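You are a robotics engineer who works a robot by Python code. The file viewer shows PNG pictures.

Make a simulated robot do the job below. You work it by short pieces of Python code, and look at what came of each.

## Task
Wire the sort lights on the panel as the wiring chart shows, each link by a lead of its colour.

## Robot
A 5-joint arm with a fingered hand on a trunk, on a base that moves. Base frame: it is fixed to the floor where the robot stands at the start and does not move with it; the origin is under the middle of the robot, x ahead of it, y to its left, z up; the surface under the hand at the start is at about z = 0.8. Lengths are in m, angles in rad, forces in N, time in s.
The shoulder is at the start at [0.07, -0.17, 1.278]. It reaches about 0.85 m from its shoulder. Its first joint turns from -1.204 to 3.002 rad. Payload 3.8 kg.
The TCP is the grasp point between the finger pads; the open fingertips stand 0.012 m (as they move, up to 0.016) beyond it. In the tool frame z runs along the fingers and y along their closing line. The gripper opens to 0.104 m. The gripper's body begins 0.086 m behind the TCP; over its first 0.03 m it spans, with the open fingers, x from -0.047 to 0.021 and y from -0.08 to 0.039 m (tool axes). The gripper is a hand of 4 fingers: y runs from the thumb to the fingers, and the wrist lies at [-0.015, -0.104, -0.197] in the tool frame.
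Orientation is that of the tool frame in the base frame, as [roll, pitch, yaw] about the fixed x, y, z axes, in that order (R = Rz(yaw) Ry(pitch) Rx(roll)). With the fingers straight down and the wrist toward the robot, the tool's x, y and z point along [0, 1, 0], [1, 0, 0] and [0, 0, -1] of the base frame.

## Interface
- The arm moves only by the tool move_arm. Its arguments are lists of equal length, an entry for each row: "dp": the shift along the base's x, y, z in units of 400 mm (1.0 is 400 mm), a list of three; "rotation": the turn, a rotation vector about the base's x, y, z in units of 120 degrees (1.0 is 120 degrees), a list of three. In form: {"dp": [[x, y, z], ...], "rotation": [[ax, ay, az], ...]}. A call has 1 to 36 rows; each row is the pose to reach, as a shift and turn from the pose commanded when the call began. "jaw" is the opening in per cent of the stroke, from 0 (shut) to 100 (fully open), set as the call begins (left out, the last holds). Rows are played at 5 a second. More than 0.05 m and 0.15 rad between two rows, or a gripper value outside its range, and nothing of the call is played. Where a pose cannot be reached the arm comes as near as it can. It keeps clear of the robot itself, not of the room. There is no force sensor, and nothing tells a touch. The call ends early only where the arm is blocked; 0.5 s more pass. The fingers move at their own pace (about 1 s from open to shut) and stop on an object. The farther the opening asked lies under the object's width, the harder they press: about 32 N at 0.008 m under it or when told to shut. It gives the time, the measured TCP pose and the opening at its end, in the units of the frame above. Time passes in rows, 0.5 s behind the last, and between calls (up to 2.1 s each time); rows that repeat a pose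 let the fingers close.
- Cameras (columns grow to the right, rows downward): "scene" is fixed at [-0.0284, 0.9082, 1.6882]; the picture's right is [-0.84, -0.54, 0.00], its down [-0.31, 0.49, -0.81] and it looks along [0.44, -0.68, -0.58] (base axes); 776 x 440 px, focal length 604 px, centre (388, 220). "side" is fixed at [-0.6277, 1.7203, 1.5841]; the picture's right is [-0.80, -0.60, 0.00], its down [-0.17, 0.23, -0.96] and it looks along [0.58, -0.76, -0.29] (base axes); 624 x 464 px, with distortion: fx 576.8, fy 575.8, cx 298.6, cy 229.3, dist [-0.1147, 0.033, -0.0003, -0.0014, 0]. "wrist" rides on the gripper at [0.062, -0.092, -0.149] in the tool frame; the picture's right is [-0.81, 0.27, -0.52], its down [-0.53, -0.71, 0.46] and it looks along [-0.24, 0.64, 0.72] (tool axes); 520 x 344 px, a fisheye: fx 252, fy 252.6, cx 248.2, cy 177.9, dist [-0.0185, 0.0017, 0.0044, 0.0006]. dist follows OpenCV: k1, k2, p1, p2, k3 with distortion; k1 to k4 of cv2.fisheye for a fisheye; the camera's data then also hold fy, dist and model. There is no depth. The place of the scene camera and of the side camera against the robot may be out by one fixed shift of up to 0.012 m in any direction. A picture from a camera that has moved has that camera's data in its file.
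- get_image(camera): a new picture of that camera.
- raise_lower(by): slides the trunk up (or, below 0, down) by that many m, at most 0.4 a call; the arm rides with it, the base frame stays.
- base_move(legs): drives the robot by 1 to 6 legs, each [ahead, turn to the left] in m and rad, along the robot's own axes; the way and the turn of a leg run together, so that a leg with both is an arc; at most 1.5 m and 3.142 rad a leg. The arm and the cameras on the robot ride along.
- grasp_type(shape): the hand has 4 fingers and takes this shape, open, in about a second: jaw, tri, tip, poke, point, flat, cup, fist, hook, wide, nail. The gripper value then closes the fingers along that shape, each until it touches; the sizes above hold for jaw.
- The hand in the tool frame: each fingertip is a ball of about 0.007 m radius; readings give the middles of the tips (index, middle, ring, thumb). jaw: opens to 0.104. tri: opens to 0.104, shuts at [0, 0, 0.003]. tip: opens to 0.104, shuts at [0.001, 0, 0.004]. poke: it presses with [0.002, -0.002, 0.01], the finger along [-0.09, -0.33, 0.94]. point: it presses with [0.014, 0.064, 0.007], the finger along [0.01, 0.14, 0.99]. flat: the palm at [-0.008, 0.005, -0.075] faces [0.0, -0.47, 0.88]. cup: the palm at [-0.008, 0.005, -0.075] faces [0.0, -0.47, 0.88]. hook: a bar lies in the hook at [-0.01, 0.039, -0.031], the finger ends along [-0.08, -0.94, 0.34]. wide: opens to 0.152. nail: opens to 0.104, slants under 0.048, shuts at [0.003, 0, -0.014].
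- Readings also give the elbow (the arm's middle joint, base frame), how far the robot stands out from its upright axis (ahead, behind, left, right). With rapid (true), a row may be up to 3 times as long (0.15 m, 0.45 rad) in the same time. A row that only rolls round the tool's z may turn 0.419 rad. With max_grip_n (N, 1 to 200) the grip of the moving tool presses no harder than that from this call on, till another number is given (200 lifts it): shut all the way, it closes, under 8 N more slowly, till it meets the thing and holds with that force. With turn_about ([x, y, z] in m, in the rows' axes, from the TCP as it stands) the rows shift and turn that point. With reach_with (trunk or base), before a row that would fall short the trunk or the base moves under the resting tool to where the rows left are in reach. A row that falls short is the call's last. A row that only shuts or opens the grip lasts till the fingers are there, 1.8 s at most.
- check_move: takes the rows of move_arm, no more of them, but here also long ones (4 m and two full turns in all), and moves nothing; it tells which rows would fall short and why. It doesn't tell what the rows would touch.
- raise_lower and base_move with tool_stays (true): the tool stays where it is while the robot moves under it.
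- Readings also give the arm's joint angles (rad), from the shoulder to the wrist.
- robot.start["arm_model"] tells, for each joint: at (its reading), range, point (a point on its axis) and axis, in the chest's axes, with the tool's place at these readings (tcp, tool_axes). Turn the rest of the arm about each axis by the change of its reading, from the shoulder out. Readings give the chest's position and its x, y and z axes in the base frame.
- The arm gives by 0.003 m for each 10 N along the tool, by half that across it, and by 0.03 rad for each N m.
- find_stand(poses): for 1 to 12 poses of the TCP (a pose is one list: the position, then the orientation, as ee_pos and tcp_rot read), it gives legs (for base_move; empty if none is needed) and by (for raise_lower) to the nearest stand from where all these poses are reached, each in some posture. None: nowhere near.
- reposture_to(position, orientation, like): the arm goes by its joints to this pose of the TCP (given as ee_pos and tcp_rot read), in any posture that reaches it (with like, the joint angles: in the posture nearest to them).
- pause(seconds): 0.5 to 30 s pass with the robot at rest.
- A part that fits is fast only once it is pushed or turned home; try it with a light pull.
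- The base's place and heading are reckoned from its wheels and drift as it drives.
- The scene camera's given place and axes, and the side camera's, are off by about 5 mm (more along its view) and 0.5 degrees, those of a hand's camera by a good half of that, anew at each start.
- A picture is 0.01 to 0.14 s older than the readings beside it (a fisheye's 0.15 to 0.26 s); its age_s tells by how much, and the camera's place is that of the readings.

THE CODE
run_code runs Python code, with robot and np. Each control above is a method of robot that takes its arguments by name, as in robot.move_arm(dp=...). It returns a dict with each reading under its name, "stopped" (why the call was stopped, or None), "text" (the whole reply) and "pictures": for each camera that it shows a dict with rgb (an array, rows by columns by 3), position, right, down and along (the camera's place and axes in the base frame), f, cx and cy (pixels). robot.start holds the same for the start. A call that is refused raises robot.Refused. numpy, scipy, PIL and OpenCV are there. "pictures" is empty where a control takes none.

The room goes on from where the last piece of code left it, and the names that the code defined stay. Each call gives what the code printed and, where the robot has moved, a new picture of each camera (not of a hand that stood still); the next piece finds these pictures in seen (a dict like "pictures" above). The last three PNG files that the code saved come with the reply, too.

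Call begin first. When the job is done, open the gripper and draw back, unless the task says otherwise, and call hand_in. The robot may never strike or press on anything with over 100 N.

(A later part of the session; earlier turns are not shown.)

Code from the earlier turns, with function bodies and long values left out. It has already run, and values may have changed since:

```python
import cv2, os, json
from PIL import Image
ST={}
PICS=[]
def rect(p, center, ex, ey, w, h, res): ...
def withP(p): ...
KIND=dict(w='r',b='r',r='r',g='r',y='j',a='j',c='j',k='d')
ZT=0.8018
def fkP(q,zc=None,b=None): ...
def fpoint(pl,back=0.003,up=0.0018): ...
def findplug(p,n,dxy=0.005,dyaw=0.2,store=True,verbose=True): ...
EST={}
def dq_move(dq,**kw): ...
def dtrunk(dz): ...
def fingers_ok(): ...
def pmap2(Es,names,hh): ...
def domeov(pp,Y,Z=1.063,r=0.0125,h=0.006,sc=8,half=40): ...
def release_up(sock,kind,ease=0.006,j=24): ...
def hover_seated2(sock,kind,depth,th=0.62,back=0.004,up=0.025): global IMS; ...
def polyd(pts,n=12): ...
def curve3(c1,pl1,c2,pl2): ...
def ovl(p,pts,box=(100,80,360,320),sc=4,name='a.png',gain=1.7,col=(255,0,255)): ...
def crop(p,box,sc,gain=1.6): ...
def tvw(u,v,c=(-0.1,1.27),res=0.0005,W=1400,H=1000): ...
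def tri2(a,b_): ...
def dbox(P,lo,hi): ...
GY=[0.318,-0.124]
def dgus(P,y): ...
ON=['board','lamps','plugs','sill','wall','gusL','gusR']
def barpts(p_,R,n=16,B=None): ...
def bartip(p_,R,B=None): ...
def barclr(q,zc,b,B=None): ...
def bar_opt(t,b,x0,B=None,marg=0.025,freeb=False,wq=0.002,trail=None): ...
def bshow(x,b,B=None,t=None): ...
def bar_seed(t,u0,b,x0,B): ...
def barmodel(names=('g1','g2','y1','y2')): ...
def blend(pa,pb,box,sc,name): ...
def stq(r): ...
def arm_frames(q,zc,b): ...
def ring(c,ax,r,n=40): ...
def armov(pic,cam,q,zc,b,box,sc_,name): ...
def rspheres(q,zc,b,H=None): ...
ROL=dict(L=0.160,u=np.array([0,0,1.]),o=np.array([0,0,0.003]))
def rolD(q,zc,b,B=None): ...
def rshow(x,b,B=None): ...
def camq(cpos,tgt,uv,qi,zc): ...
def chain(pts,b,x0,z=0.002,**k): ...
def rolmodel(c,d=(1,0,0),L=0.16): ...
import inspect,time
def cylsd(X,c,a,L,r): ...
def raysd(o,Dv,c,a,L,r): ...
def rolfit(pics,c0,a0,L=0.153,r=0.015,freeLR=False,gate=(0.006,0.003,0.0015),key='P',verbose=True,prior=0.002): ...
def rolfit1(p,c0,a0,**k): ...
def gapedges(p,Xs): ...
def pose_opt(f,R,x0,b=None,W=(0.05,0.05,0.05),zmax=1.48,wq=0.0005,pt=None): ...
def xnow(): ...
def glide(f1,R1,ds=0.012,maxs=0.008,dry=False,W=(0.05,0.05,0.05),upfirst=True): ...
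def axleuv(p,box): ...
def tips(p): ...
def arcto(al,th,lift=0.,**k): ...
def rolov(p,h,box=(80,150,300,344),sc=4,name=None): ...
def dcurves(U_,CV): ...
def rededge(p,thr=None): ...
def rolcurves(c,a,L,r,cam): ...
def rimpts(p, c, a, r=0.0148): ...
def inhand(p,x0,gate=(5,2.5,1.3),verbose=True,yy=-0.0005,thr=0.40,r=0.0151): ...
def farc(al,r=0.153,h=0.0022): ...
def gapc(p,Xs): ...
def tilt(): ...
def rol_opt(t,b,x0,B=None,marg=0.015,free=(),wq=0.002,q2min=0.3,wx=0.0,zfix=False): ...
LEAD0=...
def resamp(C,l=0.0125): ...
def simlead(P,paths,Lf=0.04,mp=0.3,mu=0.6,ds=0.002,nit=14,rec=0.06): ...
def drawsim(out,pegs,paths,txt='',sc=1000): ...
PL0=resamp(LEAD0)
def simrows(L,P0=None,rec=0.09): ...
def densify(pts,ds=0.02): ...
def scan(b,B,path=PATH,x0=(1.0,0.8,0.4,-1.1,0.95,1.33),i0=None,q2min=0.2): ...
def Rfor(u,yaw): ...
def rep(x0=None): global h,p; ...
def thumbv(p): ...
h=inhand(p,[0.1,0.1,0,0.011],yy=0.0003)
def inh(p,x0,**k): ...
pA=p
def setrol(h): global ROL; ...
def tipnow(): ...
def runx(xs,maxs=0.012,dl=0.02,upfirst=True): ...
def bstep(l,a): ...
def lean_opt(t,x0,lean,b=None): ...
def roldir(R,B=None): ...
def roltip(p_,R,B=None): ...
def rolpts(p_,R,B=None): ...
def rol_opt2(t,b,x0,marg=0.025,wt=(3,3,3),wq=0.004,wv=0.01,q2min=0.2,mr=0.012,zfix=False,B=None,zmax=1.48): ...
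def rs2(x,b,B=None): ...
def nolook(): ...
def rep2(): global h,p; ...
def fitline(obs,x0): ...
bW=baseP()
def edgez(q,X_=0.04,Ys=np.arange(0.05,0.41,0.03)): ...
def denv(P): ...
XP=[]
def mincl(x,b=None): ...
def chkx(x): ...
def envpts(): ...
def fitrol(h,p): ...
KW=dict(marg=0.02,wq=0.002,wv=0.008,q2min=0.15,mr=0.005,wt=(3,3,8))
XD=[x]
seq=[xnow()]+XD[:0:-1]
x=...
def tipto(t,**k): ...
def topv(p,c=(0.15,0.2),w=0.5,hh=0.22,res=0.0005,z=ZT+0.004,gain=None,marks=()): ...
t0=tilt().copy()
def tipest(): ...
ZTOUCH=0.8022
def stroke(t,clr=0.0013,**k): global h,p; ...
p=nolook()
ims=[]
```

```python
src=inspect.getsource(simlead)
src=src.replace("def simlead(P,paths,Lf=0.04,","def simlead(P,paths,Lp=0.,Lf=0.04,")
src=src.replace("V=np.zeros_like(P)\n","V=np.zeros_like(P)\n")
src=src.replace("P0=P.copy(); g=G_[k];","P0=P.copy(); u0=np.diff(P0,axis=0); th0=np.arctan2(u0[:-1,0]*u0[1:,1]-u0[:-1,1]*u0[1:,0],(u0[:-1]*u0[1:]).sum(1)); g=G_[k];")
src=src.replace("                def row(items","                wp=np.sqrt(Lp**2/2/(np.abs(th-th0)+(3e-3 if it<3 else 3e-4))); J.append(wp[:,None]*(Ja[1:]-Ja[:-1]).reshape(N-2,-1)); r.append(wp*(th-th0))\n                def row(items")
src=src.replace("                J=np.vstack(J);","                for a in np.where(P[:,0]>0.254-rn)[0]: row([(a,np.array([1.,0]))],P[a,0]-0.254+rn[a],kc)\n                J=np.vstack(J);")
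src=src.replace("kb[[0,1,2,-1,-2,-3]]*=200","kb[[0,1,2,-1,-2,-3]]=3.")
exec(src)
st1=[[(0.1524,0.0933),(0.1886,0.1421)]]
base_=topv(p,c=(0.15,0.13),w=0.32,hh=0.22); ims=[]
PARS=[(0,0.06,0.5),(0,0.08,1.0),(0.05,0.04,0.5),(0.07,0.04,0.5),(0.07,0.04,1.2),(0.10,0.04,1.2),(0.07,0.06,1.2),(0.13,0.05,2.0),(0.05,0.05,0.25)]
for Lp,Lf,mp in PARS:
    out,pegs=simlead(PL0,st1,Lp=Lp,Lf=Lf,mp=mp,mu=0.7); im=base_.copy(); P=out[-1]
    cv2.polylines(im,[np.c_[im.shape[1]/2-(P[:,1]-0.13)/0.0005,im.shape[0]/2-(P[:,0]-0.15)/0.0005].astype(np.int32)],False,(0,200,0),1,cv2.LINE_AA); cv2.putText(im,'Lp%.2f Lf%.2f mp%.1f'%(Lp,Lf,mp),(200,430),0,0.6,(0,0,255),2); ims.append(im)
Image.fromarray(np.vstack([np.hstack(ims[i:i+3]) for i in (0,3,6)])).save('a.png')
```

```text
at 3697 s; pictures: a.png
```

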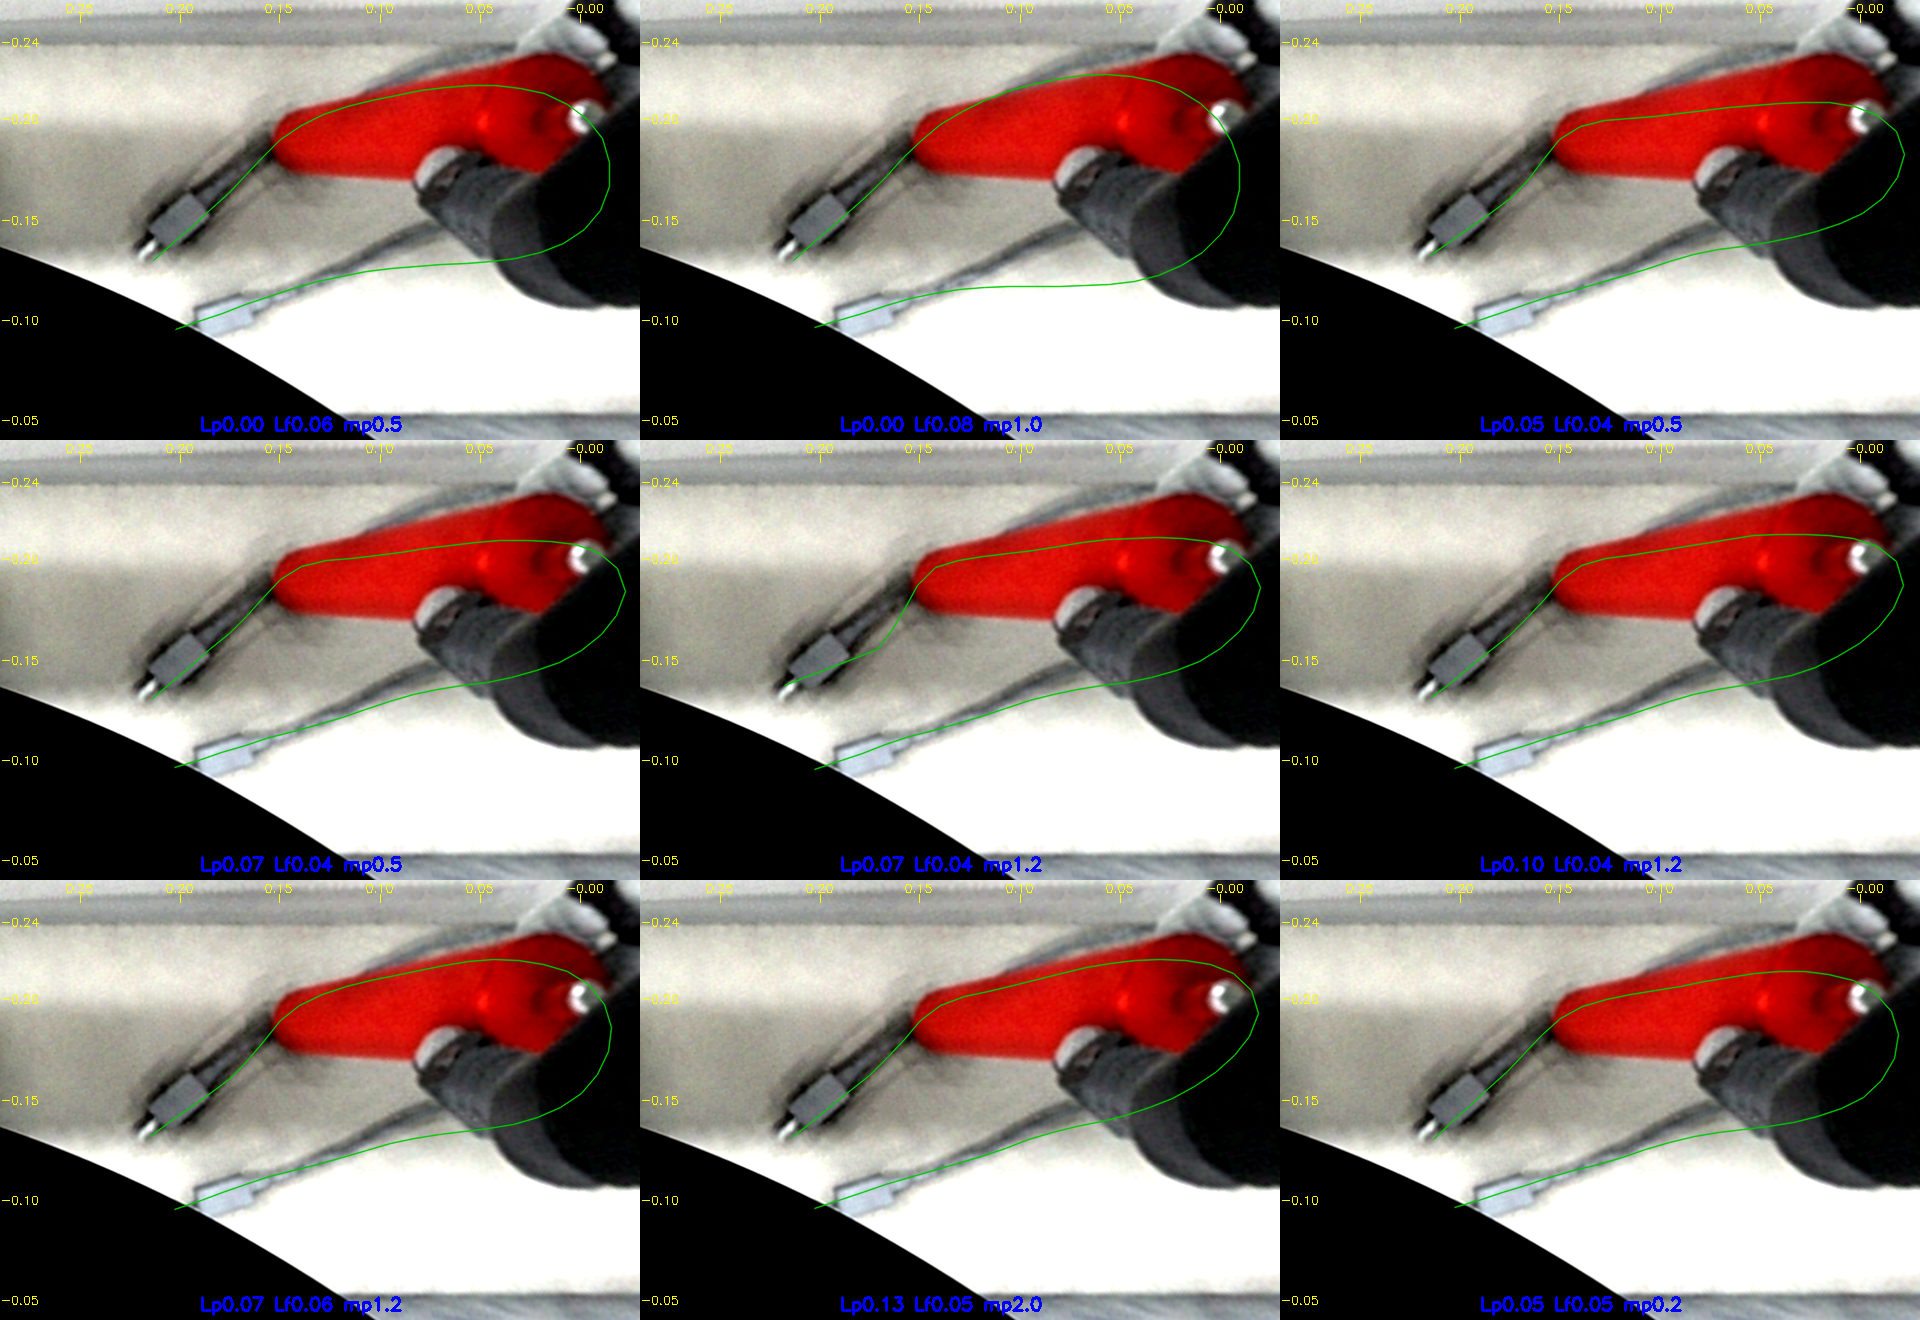

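```python
def thof(P):
    u0=np.diff(P,axis=0); return np.arctan2(u0[:-1,0]*u0[1:,1]-u0[:-1,1]*u0[1:,0],(u0[:-1]*u0[1:]).sum(1))
THR=thof(PL0)
src2=src.replace("def simlead(P,paths,","def simlead(P,paths,rest=1.,").replace("np.sqrt(kb)*th]","np.sqrt(kb)*(th-rest*THR)]")
exec(src2)
ims=[]
PARS=[(1,0,0.07,0.5),(1,0,0.09,0.5),(1,0,0.09,1.5),(1,0,0.12,1.0),(1,0,0.12,3.0),(1,0,0.15,2.0),(0,0.16,0.07,1.0),(0,0.2,0.08,3.0),(0.7,0.08,0.09,1.0)]
for rest,Lp,Lf,mp in PARS:
    out,pegs=simlead(PL0,st1,rest=rest,Lp=Lp,Lf=Lf,mp=mp,mu=0.8); im=base_.copy(); P=out[-1]
    cv2.polylines(im,[np.c_[im.shape[1]/2-(P[:,1]-0.13)/0.0005,im.shape[0]/2-(P[:,0]-0.15)/0.0005].astype(np.int32)],False,(0,200,0),1,cv2.LINE_AA); cv2.putText(im,'r%.1f Lp%.2f Lf%.2f mp%.1f'%(rest,Lp,Lf,mp),(200,430),0,0.6,(0,0,255),2); ims.append(im)
Image.fromarray(np.vstack([np.hstack(ims[i:i+3]) for i in (0,3,6)])).save('a.png')
```

```text
at 3697 s; pictures: a.png
```

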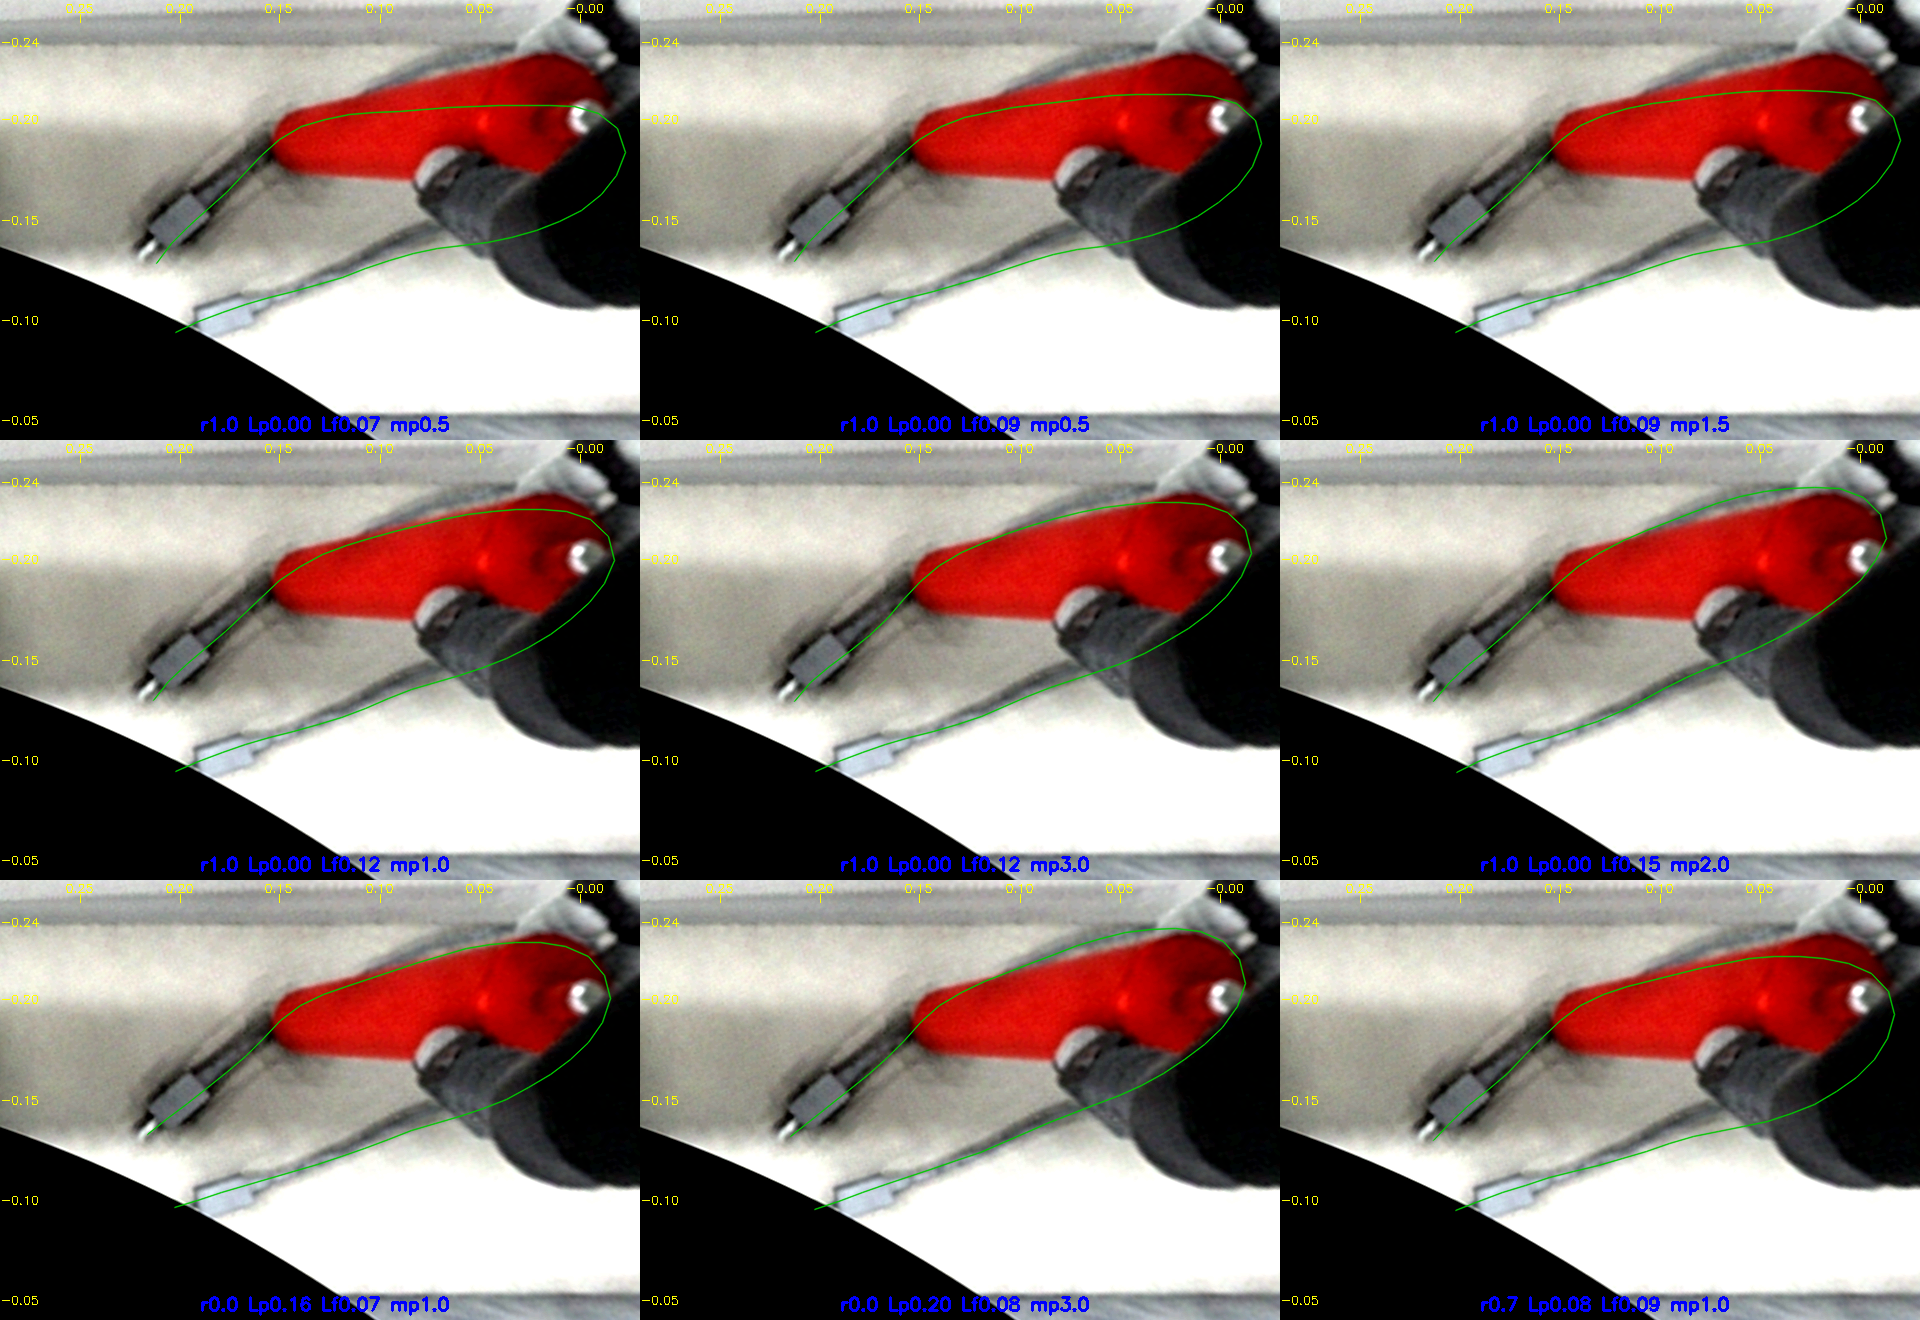

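```python
SETS=[dict(rest=1,Lp=0,Lf=0.145,mp=2.0,mu=0.8),dict(rest=1,Lp=0,Lf=0.145,mp=5.0,mu=0.5),dict(rest=0,Lp=0.2,Lf=0.08,mp=2.0,mu=0.7)]
exec(src2.replace("ks=2e4; kc=3e3","ks=1e5; kc=2e4").replace("min(kc*pen,3)","min(kc*pen,15)").replace("Fn.get(i,0.2)","Fn.get(i,1.5)"))
def simrows2(L,pre=st1[0],rec=0.06):
    rows=[]
    for pa,nm in L:
        pa=[list(pre)+list(pa[0])]+pa[1:]; rows.append(np.hstack([drawsim(*simlead(PL0,pa,rec=rec,**S_),pa,nm+' '+str(list(S_.values()))) for S_ in SETS]))
    Image.fromarray(np.vstack(rows)).save('a.png')
simrows2([([[(0.208,0.22),(0.213,0.29),(0.213,0.35),(0.2,0.41),(0.17,0.48)]],'as planned'),([[(0.188,0.20),(0.195,0.26),(0.212,0.30),(0.213,0.35),(0.2,0.41),(0.17,0.48)]],'straight'),([[(0.175,0.18),(0.175,0.24),(0.212,0.295),(0.213,0.35),(0.2,0.41),(0.17,0.48)]],'inward')])
```

```text
at 3697 s; pictures: a.png
```

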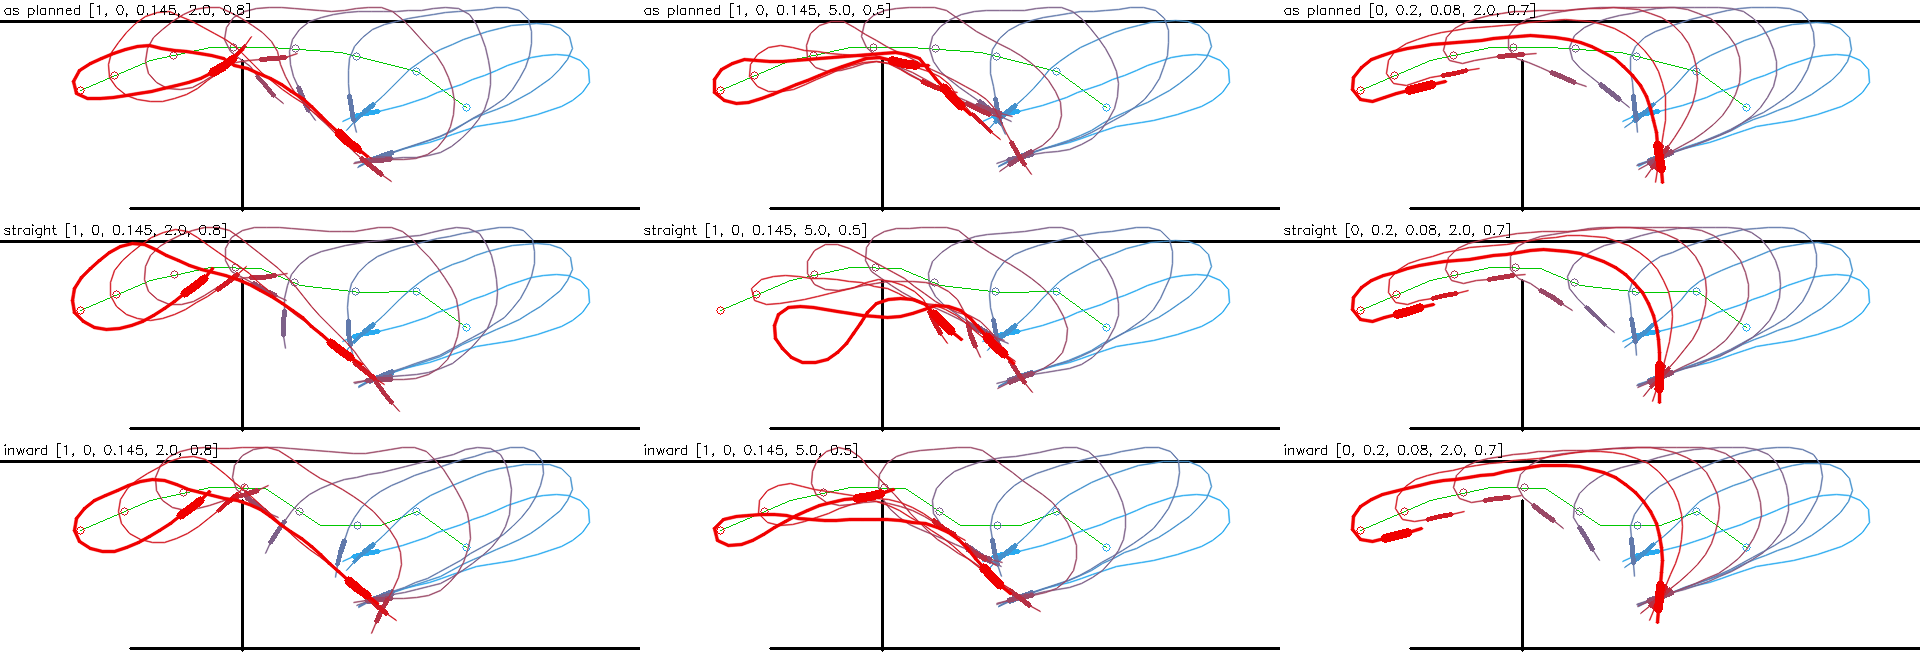

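```python
def strokes(pts,ds=0.018,c=(0.16,0.2),w=0.42,**k):
    ims=[]
    for t in densify([tipest()[:2]]+list(pts),ds)[1:]:
        stroke(t,**k); ims.append(topv(p,c=c,w=w,hh=0.2,marks=[h['tw']]))
        if h['x'][3]<0.0065 or abs(tilt()[0]-0.0002)>0.0005 or abs(tilt()[1]+0.0007)>0.0005 or h['x'][0]<-0.2: print('STOP'); break
    ims=ims[-6:]
    if len(ims)%2: ims.append(ims[0]*0)
    Image.fromarray(np.vstack([np.hstack(ims[i:i+2]) for i in range(0,len(ims),2)])).save('a.png')
strokes([(0.177,0.175),(0.176,0.21)])
```

```text
tip [0.1846 0.1573 0.8039] seen [0.1811 0.1566 0.8044] ax [-0.01  0.04] pitch 0.020 side -0.008 top 10.6 w 0.0228 tilt [ 0.2 -0.7] zc 1.329 q2 0.15 elbow-wall 17
tip [0.178  0.1735 0.8035] seen [0.1748 0.172  0.8041] ax [-0.04  0.05] pitch 0.021 side -0.004 top 10.6 w 0.0228 tilt [ 0.2 -0.7] zc 1.329 q2 0.14 elbow-wall 19
tip [0.1775 0.1914 0.8035] seen [0.1756 0.1926 0.8036] ax [-0.04  0.07] pitch 0.044 side -0.009 top 10.0 w 0.0220 tilt [ 0.2 -0.7] zc 1.329 q2 0.15 elbow-wall 20
Traceback (most recent call last):
  File "code446", line 9, in <module>
    strokes([(0.177,0.175),(0.176,0.21)])
    ~~~~~~~^^^^^^^^^^^^^^^^^^^^^^^^^^^^^^
  File "code446", line 4, in strokes
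    stroke(t,**k); ims.append(topv(p,c=c,w=w,hh=0.2,marks=[h['tw']]))
    ~~~~~~^^^^^^^
  File "code442", line 11, in stroke
    print('tip',tipest().round(4),'seen',h['tw'].round(4),'ax',h['aw'][:2].round(2),'pitch %.3f side %.3f top %.1f'%(h['x'][0],h['x'][1],h['x'][3]*1e3),'w %.4f'%ST['r']['grip_width'],'tilt',(tilt()[:2]*1000).round(1),'zc %.3f q2 %.2f'%(ST['cp'][2],ST['q'][2]),'%s-%s %.0f'%(nm[i],ON[j],D.min()*1000))
                                                                                                                                                                                                                                                                                        ~~^^^
IndexError: list index out of range
at 3705 s; pictures: scene, wrist, side
```

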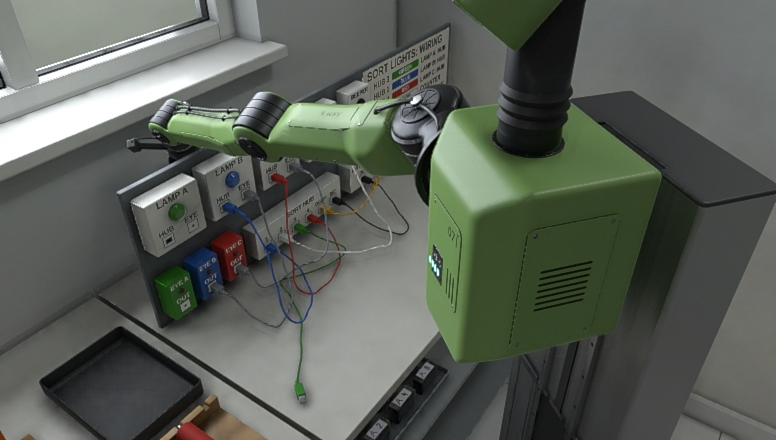

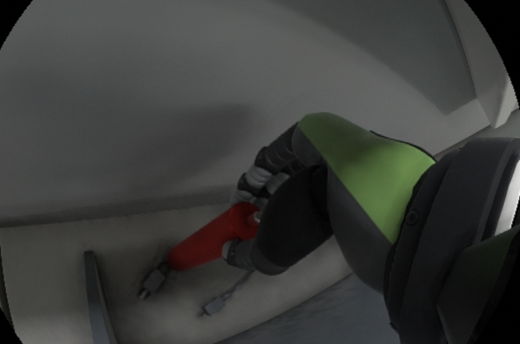

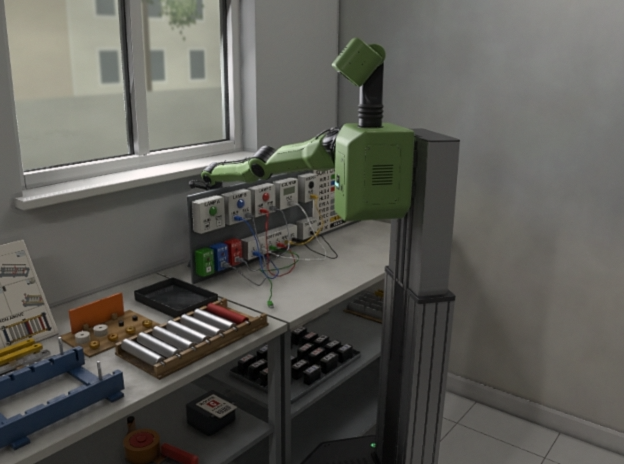

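```python
exec(inspect.getsource(stroke).replace("(nm[i],ON[j],","(nm[j],ON[i],"))
L4=[q for q in PICS if q['cam']=='wrist'][-4:]
ims=[topv(q,c=(0.16,0.2),w=0.42,hh=0.2,marks=[inhand(q,h['x'],yy=-0.0012,verbose=False)['tw']]) for q in L4]
Image.fromarray(np.vstack([np.hstack(ims[:2]),np.hstack(ims[2:4])])).save('a.png'); rep2()
```

```text
w 0.0223 tilt [ 0.2 -0.6] q [ 1.    0.91  0.19 -1.01  0.87] zc 1.329 tip [0.176 0.209 0.804] ax [-0.04  0.06] | pip-wall 19 cam-sill 21 | rol-wall 56
  inhand pitch 0.034 side -0.001 across -0.8 top 10.0 r 15.1 | n 101 med 0.17 | tip tool [ 0.0045 -0.0013  0.159 ] world [0.1741 0.2077 0.8038] axis [-0.053  0.055 -0.997]
at 3706 s; pictures: scene, wrist, side, a.png
```

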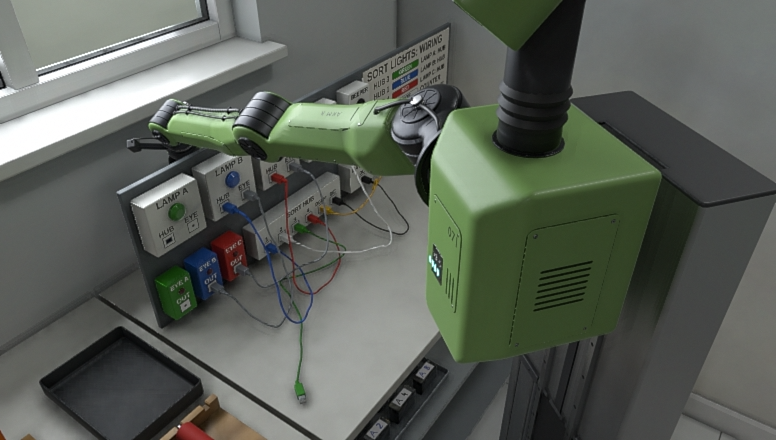

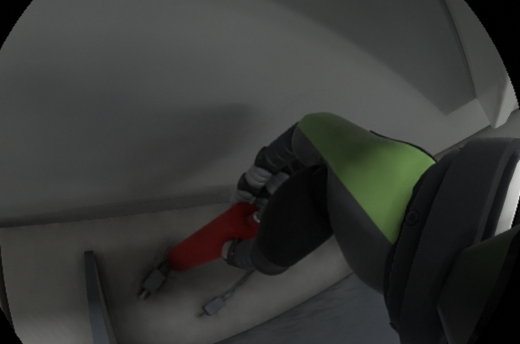

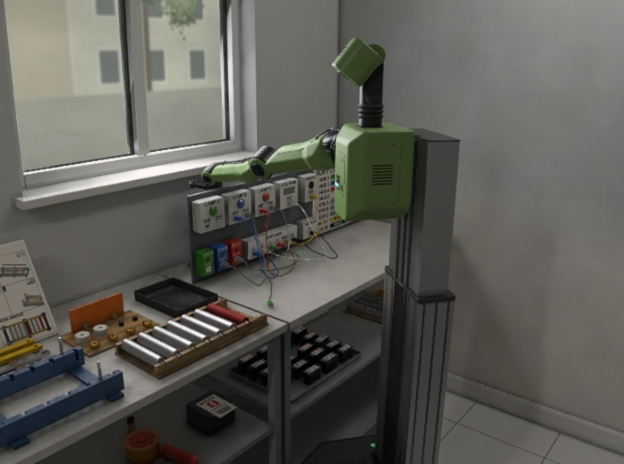

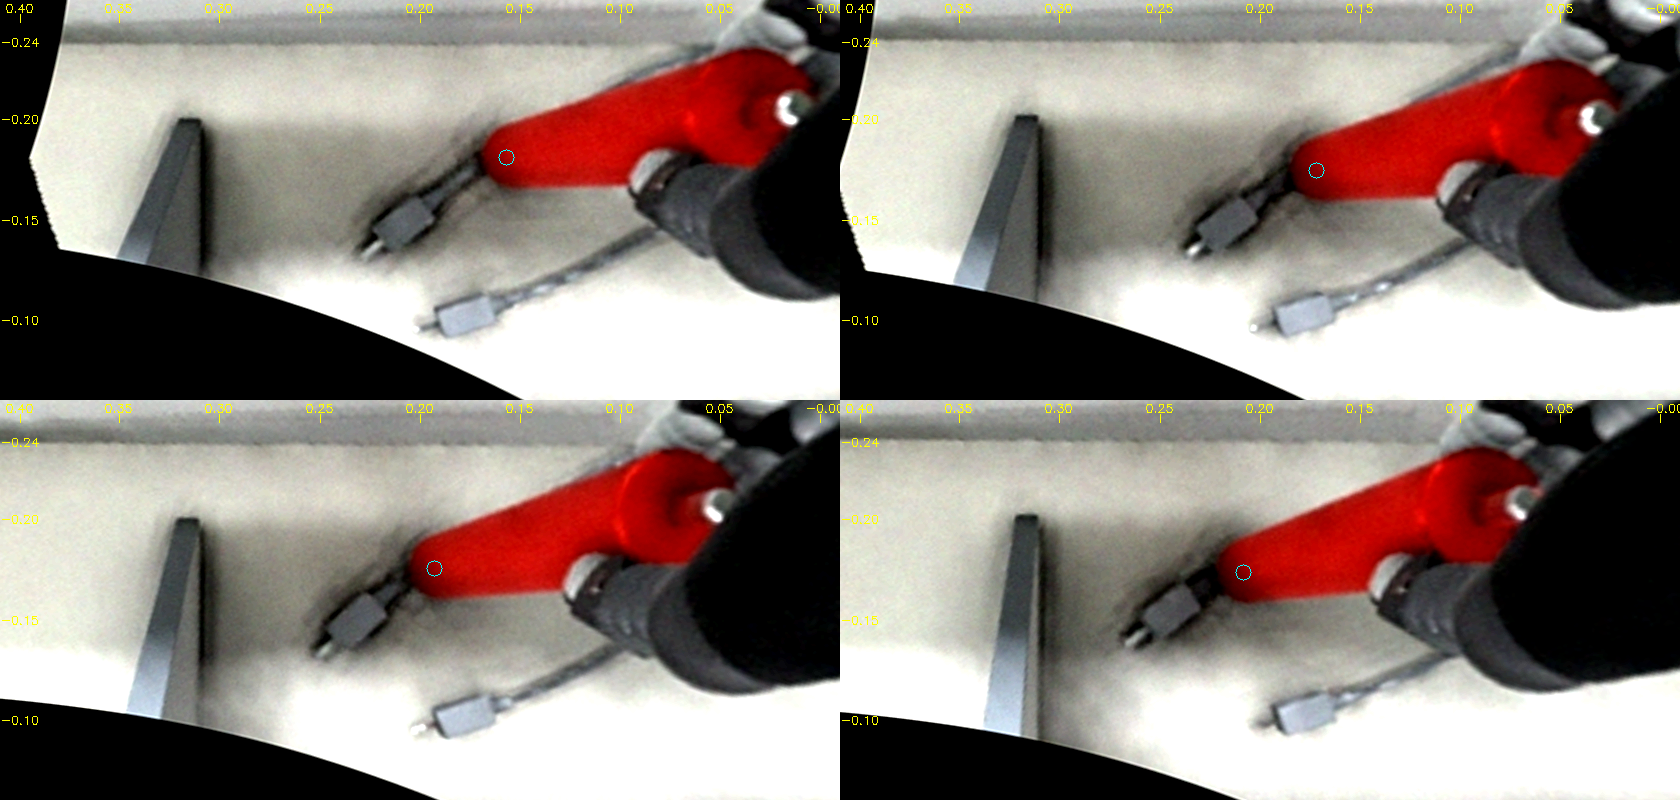

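```python
print(KIND); 
for k_ in ('DIM','PD','PDIM','KD'):
    if k_ in globals(): print(k_,globals()[k_])
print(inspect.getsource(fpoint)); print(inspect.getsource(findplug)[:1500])
strokes([(0.152,0.203),(0.138,0.222)],ds=0.03)
```

```text
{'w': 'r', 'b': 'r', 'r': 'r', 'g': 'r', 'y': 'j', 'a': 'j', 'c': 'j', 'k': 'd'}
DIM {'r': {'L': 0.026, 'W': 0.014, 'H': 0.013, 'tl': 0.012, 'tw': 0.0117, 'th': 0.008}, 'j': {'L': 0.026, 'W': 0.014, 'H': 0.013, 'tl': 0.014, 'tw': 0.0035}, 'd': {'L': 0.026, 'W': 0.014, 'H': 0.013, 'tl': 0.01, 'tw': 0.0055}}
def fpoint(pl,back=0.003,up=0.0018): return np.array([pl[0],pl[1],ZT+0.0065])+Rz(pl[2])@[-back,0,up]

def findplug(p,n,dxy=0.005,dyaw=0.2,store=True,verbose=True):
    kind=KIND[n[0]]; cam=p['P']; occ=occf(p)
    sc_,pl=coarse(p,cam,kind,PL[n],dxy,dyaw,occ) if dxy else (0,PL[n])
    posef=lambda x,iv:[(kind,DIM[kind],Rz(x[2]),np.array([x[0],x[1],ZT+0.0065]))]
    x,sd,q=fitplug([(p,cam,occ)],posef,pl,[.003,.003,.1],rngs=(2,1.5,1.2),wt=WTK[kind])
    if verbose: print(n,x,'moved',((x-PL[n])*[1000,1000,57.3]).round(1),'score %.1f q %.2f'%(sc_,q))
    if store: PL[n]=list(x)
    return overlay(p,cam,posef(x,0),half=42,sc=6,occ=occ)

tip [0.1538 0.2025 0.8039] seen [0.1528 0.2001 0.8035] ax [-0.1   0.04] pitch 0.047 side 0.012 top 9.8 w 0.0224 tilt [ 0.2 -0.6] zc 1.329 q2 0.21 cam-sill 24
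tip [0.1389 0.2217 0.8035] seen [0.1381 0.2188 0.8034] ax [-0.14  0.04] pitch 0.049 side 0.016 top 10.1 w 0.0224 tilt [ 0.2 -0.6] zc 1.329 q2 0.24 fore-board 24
at 3710 s; pictures: scene, wrist, side, a.png
```

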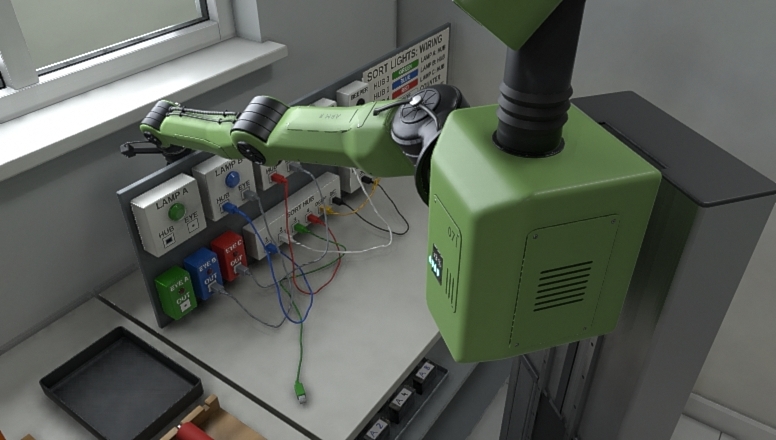

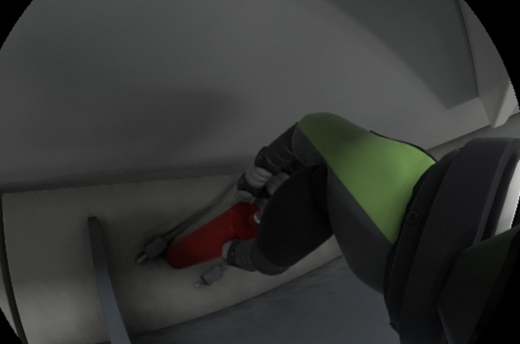

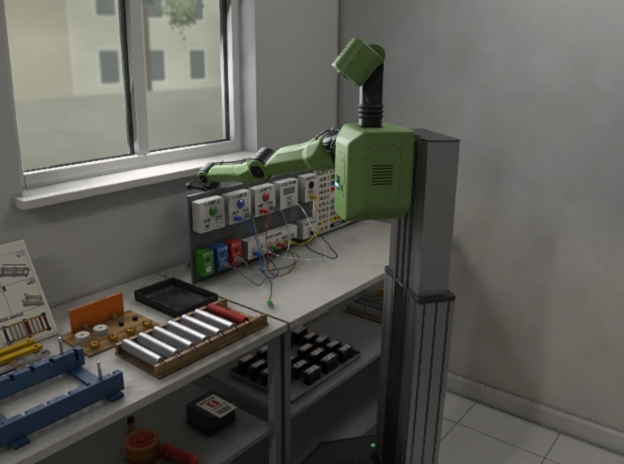

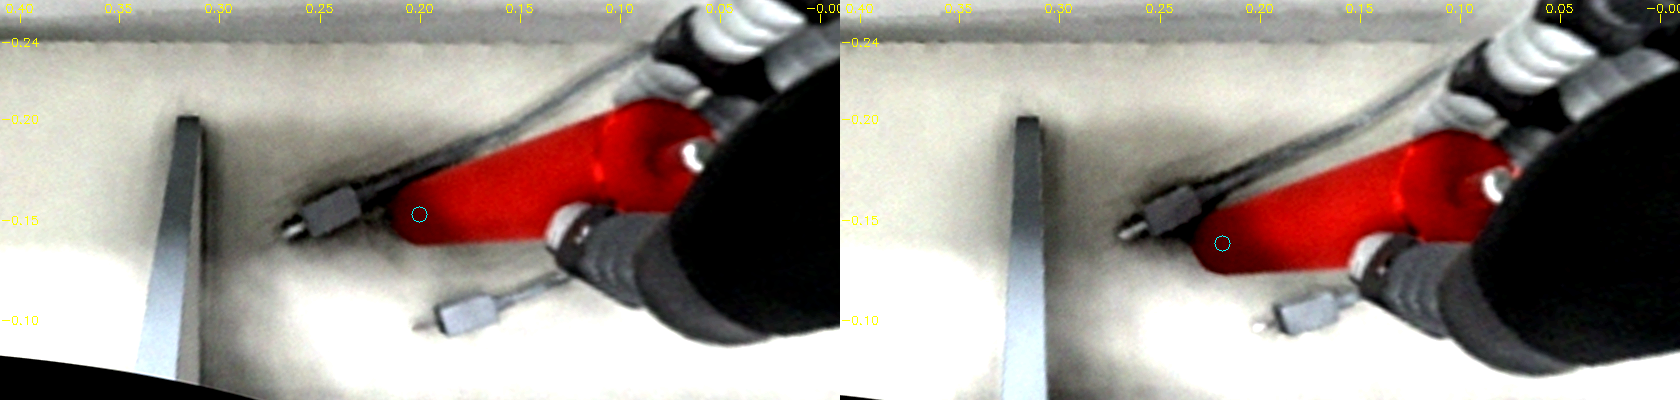

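```python
strokes([(0.139,0.233),(0.148,0.238),(0.18,0.256)],ds=0.015,c=(0.16,0.24),clr=0.004)
```

```text
tip [0.1426 0.2341 0.8065] seen [0.1425 0.2306 0.8061] ax [-0.13  0.03] pitch 0.051 side 0.021 top 9.8 w 0.0225 tilt [ 0.1 -0.5] zc 1.321 q2 0.32 cam-sill 24
tip [0.1553 0.2415 0.8067] seen [0.1553 0.2385 0.8061] ax [-0.1   0.02] pitch 0.050 side 0.019 top 9.5 w 0.0217 tilt [ 0.2 -0.6] zc 1.321 q2 0.36 fore-board 22
tip [0.168  0.2485 0.8068] seen [0.1665 0.246  0.8062] ax [-0.08  0.02] pitch 0.040 side 0.008 top 9.4 w 0.0215 tilt [ 0.3 -0.6] zc 1.321 q2 0.38 fore-board 21
tip [0.1809 0.2559 0.8064] seen [0.1796 0.2541 0.8049] ax [-0.03  0.05] pitch 0.031 side 0.007 top 8.7 w 0.0215 tilt [ 0.2 -0.7] zc 1.321 q2 0.40 fore-board 17
at 3718 s; pictures: scene, wrist, side, a.png
```

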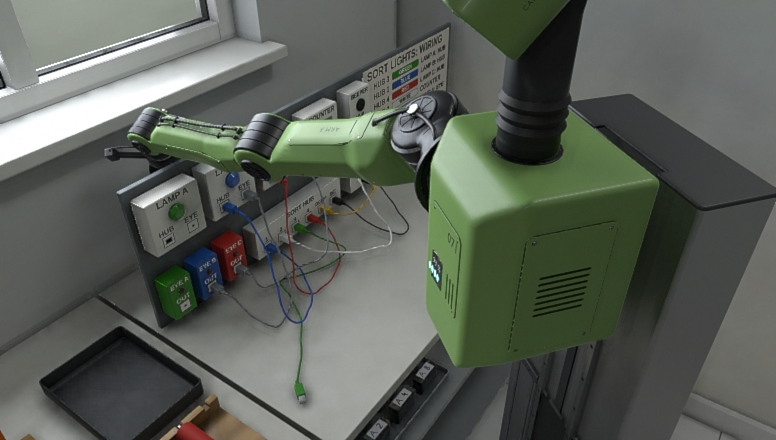

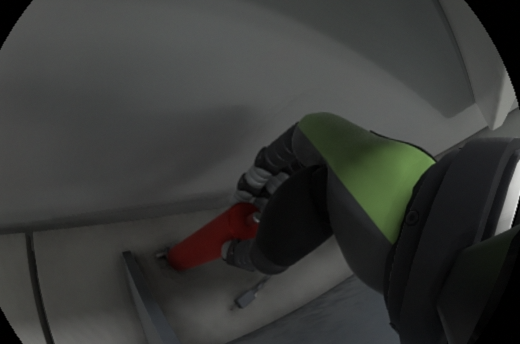

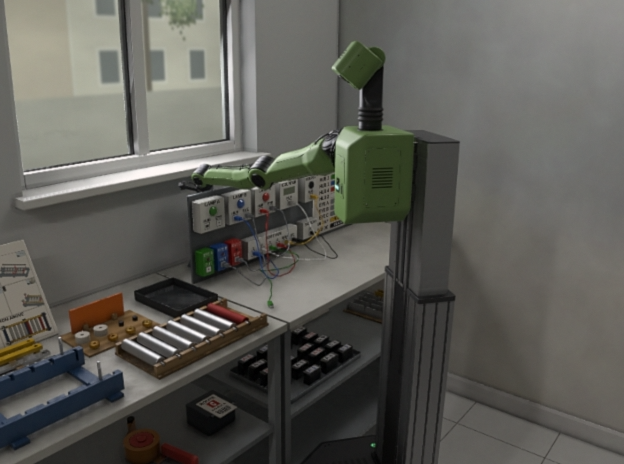

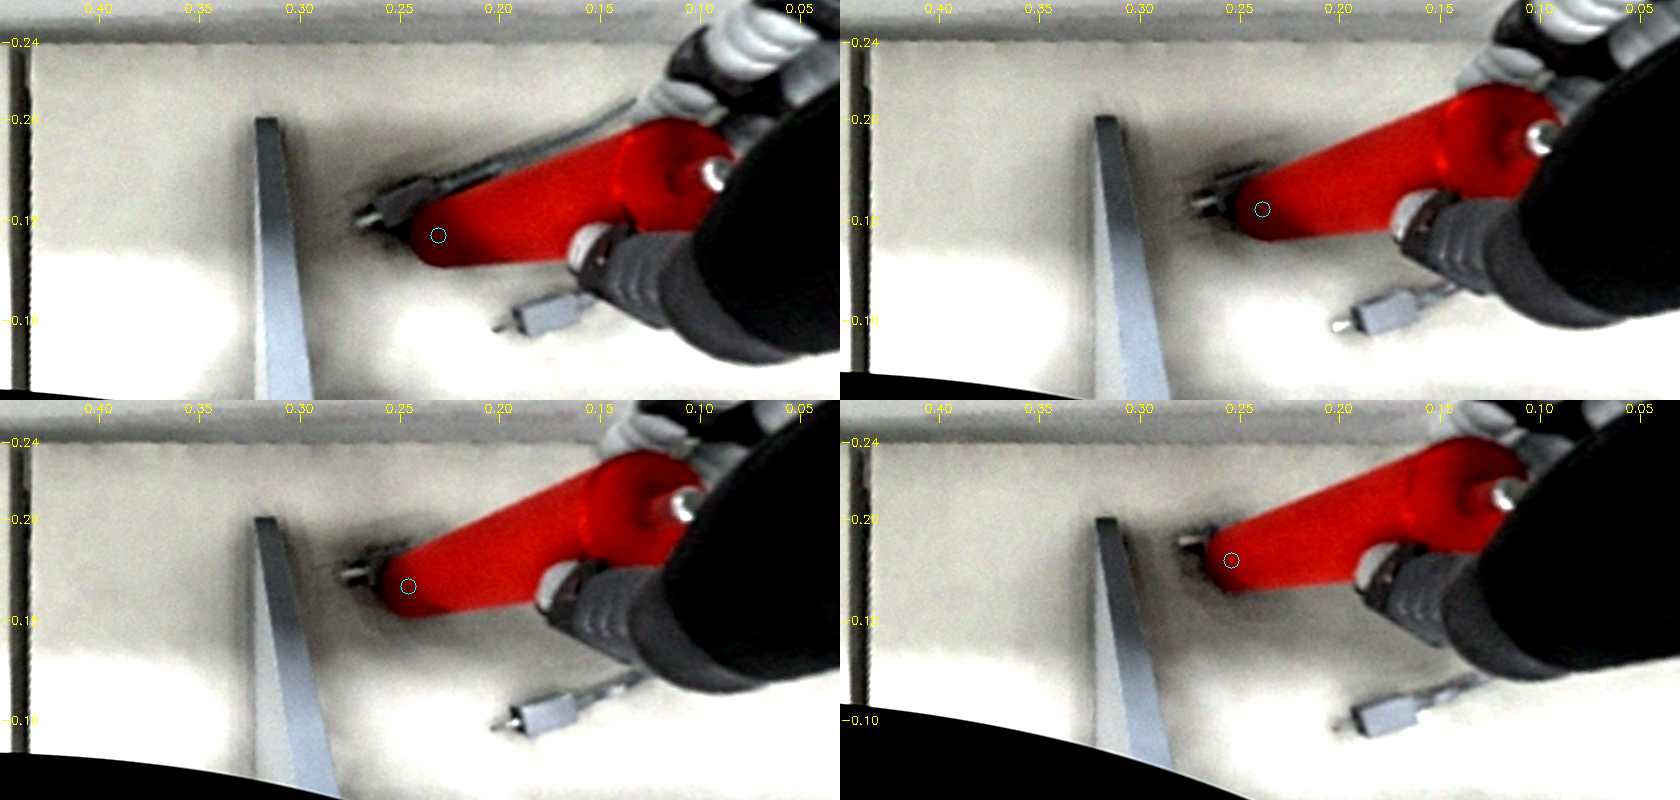

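```python
def gripcmp(p,name='b.png'):
    def nrm(q):
        im=q['rgb'][190:265,205:275].astype(float); im=np.clip(im*200/np.percentile(im[...,0],97),0,255).astype(np.uint8); im=np.array(Image.fromarray(im).resize((700,750),Image.LANCZOS))
        for k in range(0,750,50): cv2.line(im,(0,k),(12,k),(255,255,0),1); cv2.line(im,(k,0),(k,12),(255,255,0),1)
        return im
    Image.fromarray(np.hstack([nrm(pA),nrm(p)])).save(name)
gripcmp(p); print(ST['r']['fingertips'])
strokes([(0.177,0.246),(0.193,0.251),(0.206,0.257)],ds=0.015,c=(0.16,0.24),clr=0.004)
```

```text
[[0.0093, 0.0171, 0.0041], [-0.008, 0.0166, 0.0037], [-0.0249, -0.0046, -0.0665], [0.0003, -0.0232, 0.0026]]
tip [0.181  0.2461 0.8063] seen [0.181  0.2472 0.8061] ax [-0.02  0.07] pitch 0.054 side 0.000 top 9.7 w 0.0222 tilt [ 0.2 -0.7] zc 1.323 q2 0.36 pip-wall 18
tip [0.194  0.2507 0.8064] seen [0.1934 0.2518 0.806 ] ax [0.01 0.08] pitch 0.040 side -0.003 top 9.5 w 0.0222 tilt [ 0.2 -0.7] zc 1.323 q2 0.38 pip-wall 14
tip [0.2059 0.2562 0.8065] seen [0.2056 0.2574 0.8059] ax [0.06 0.11] pitch 0.027 side -0.003 top 9.4 w 0.0222 tilt [ 0.2 -0.7] zc 1.323 q2 0.39 cam-sill 11
at 3722 s; pictures: scene, wrist, side, b.png, a.png
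```

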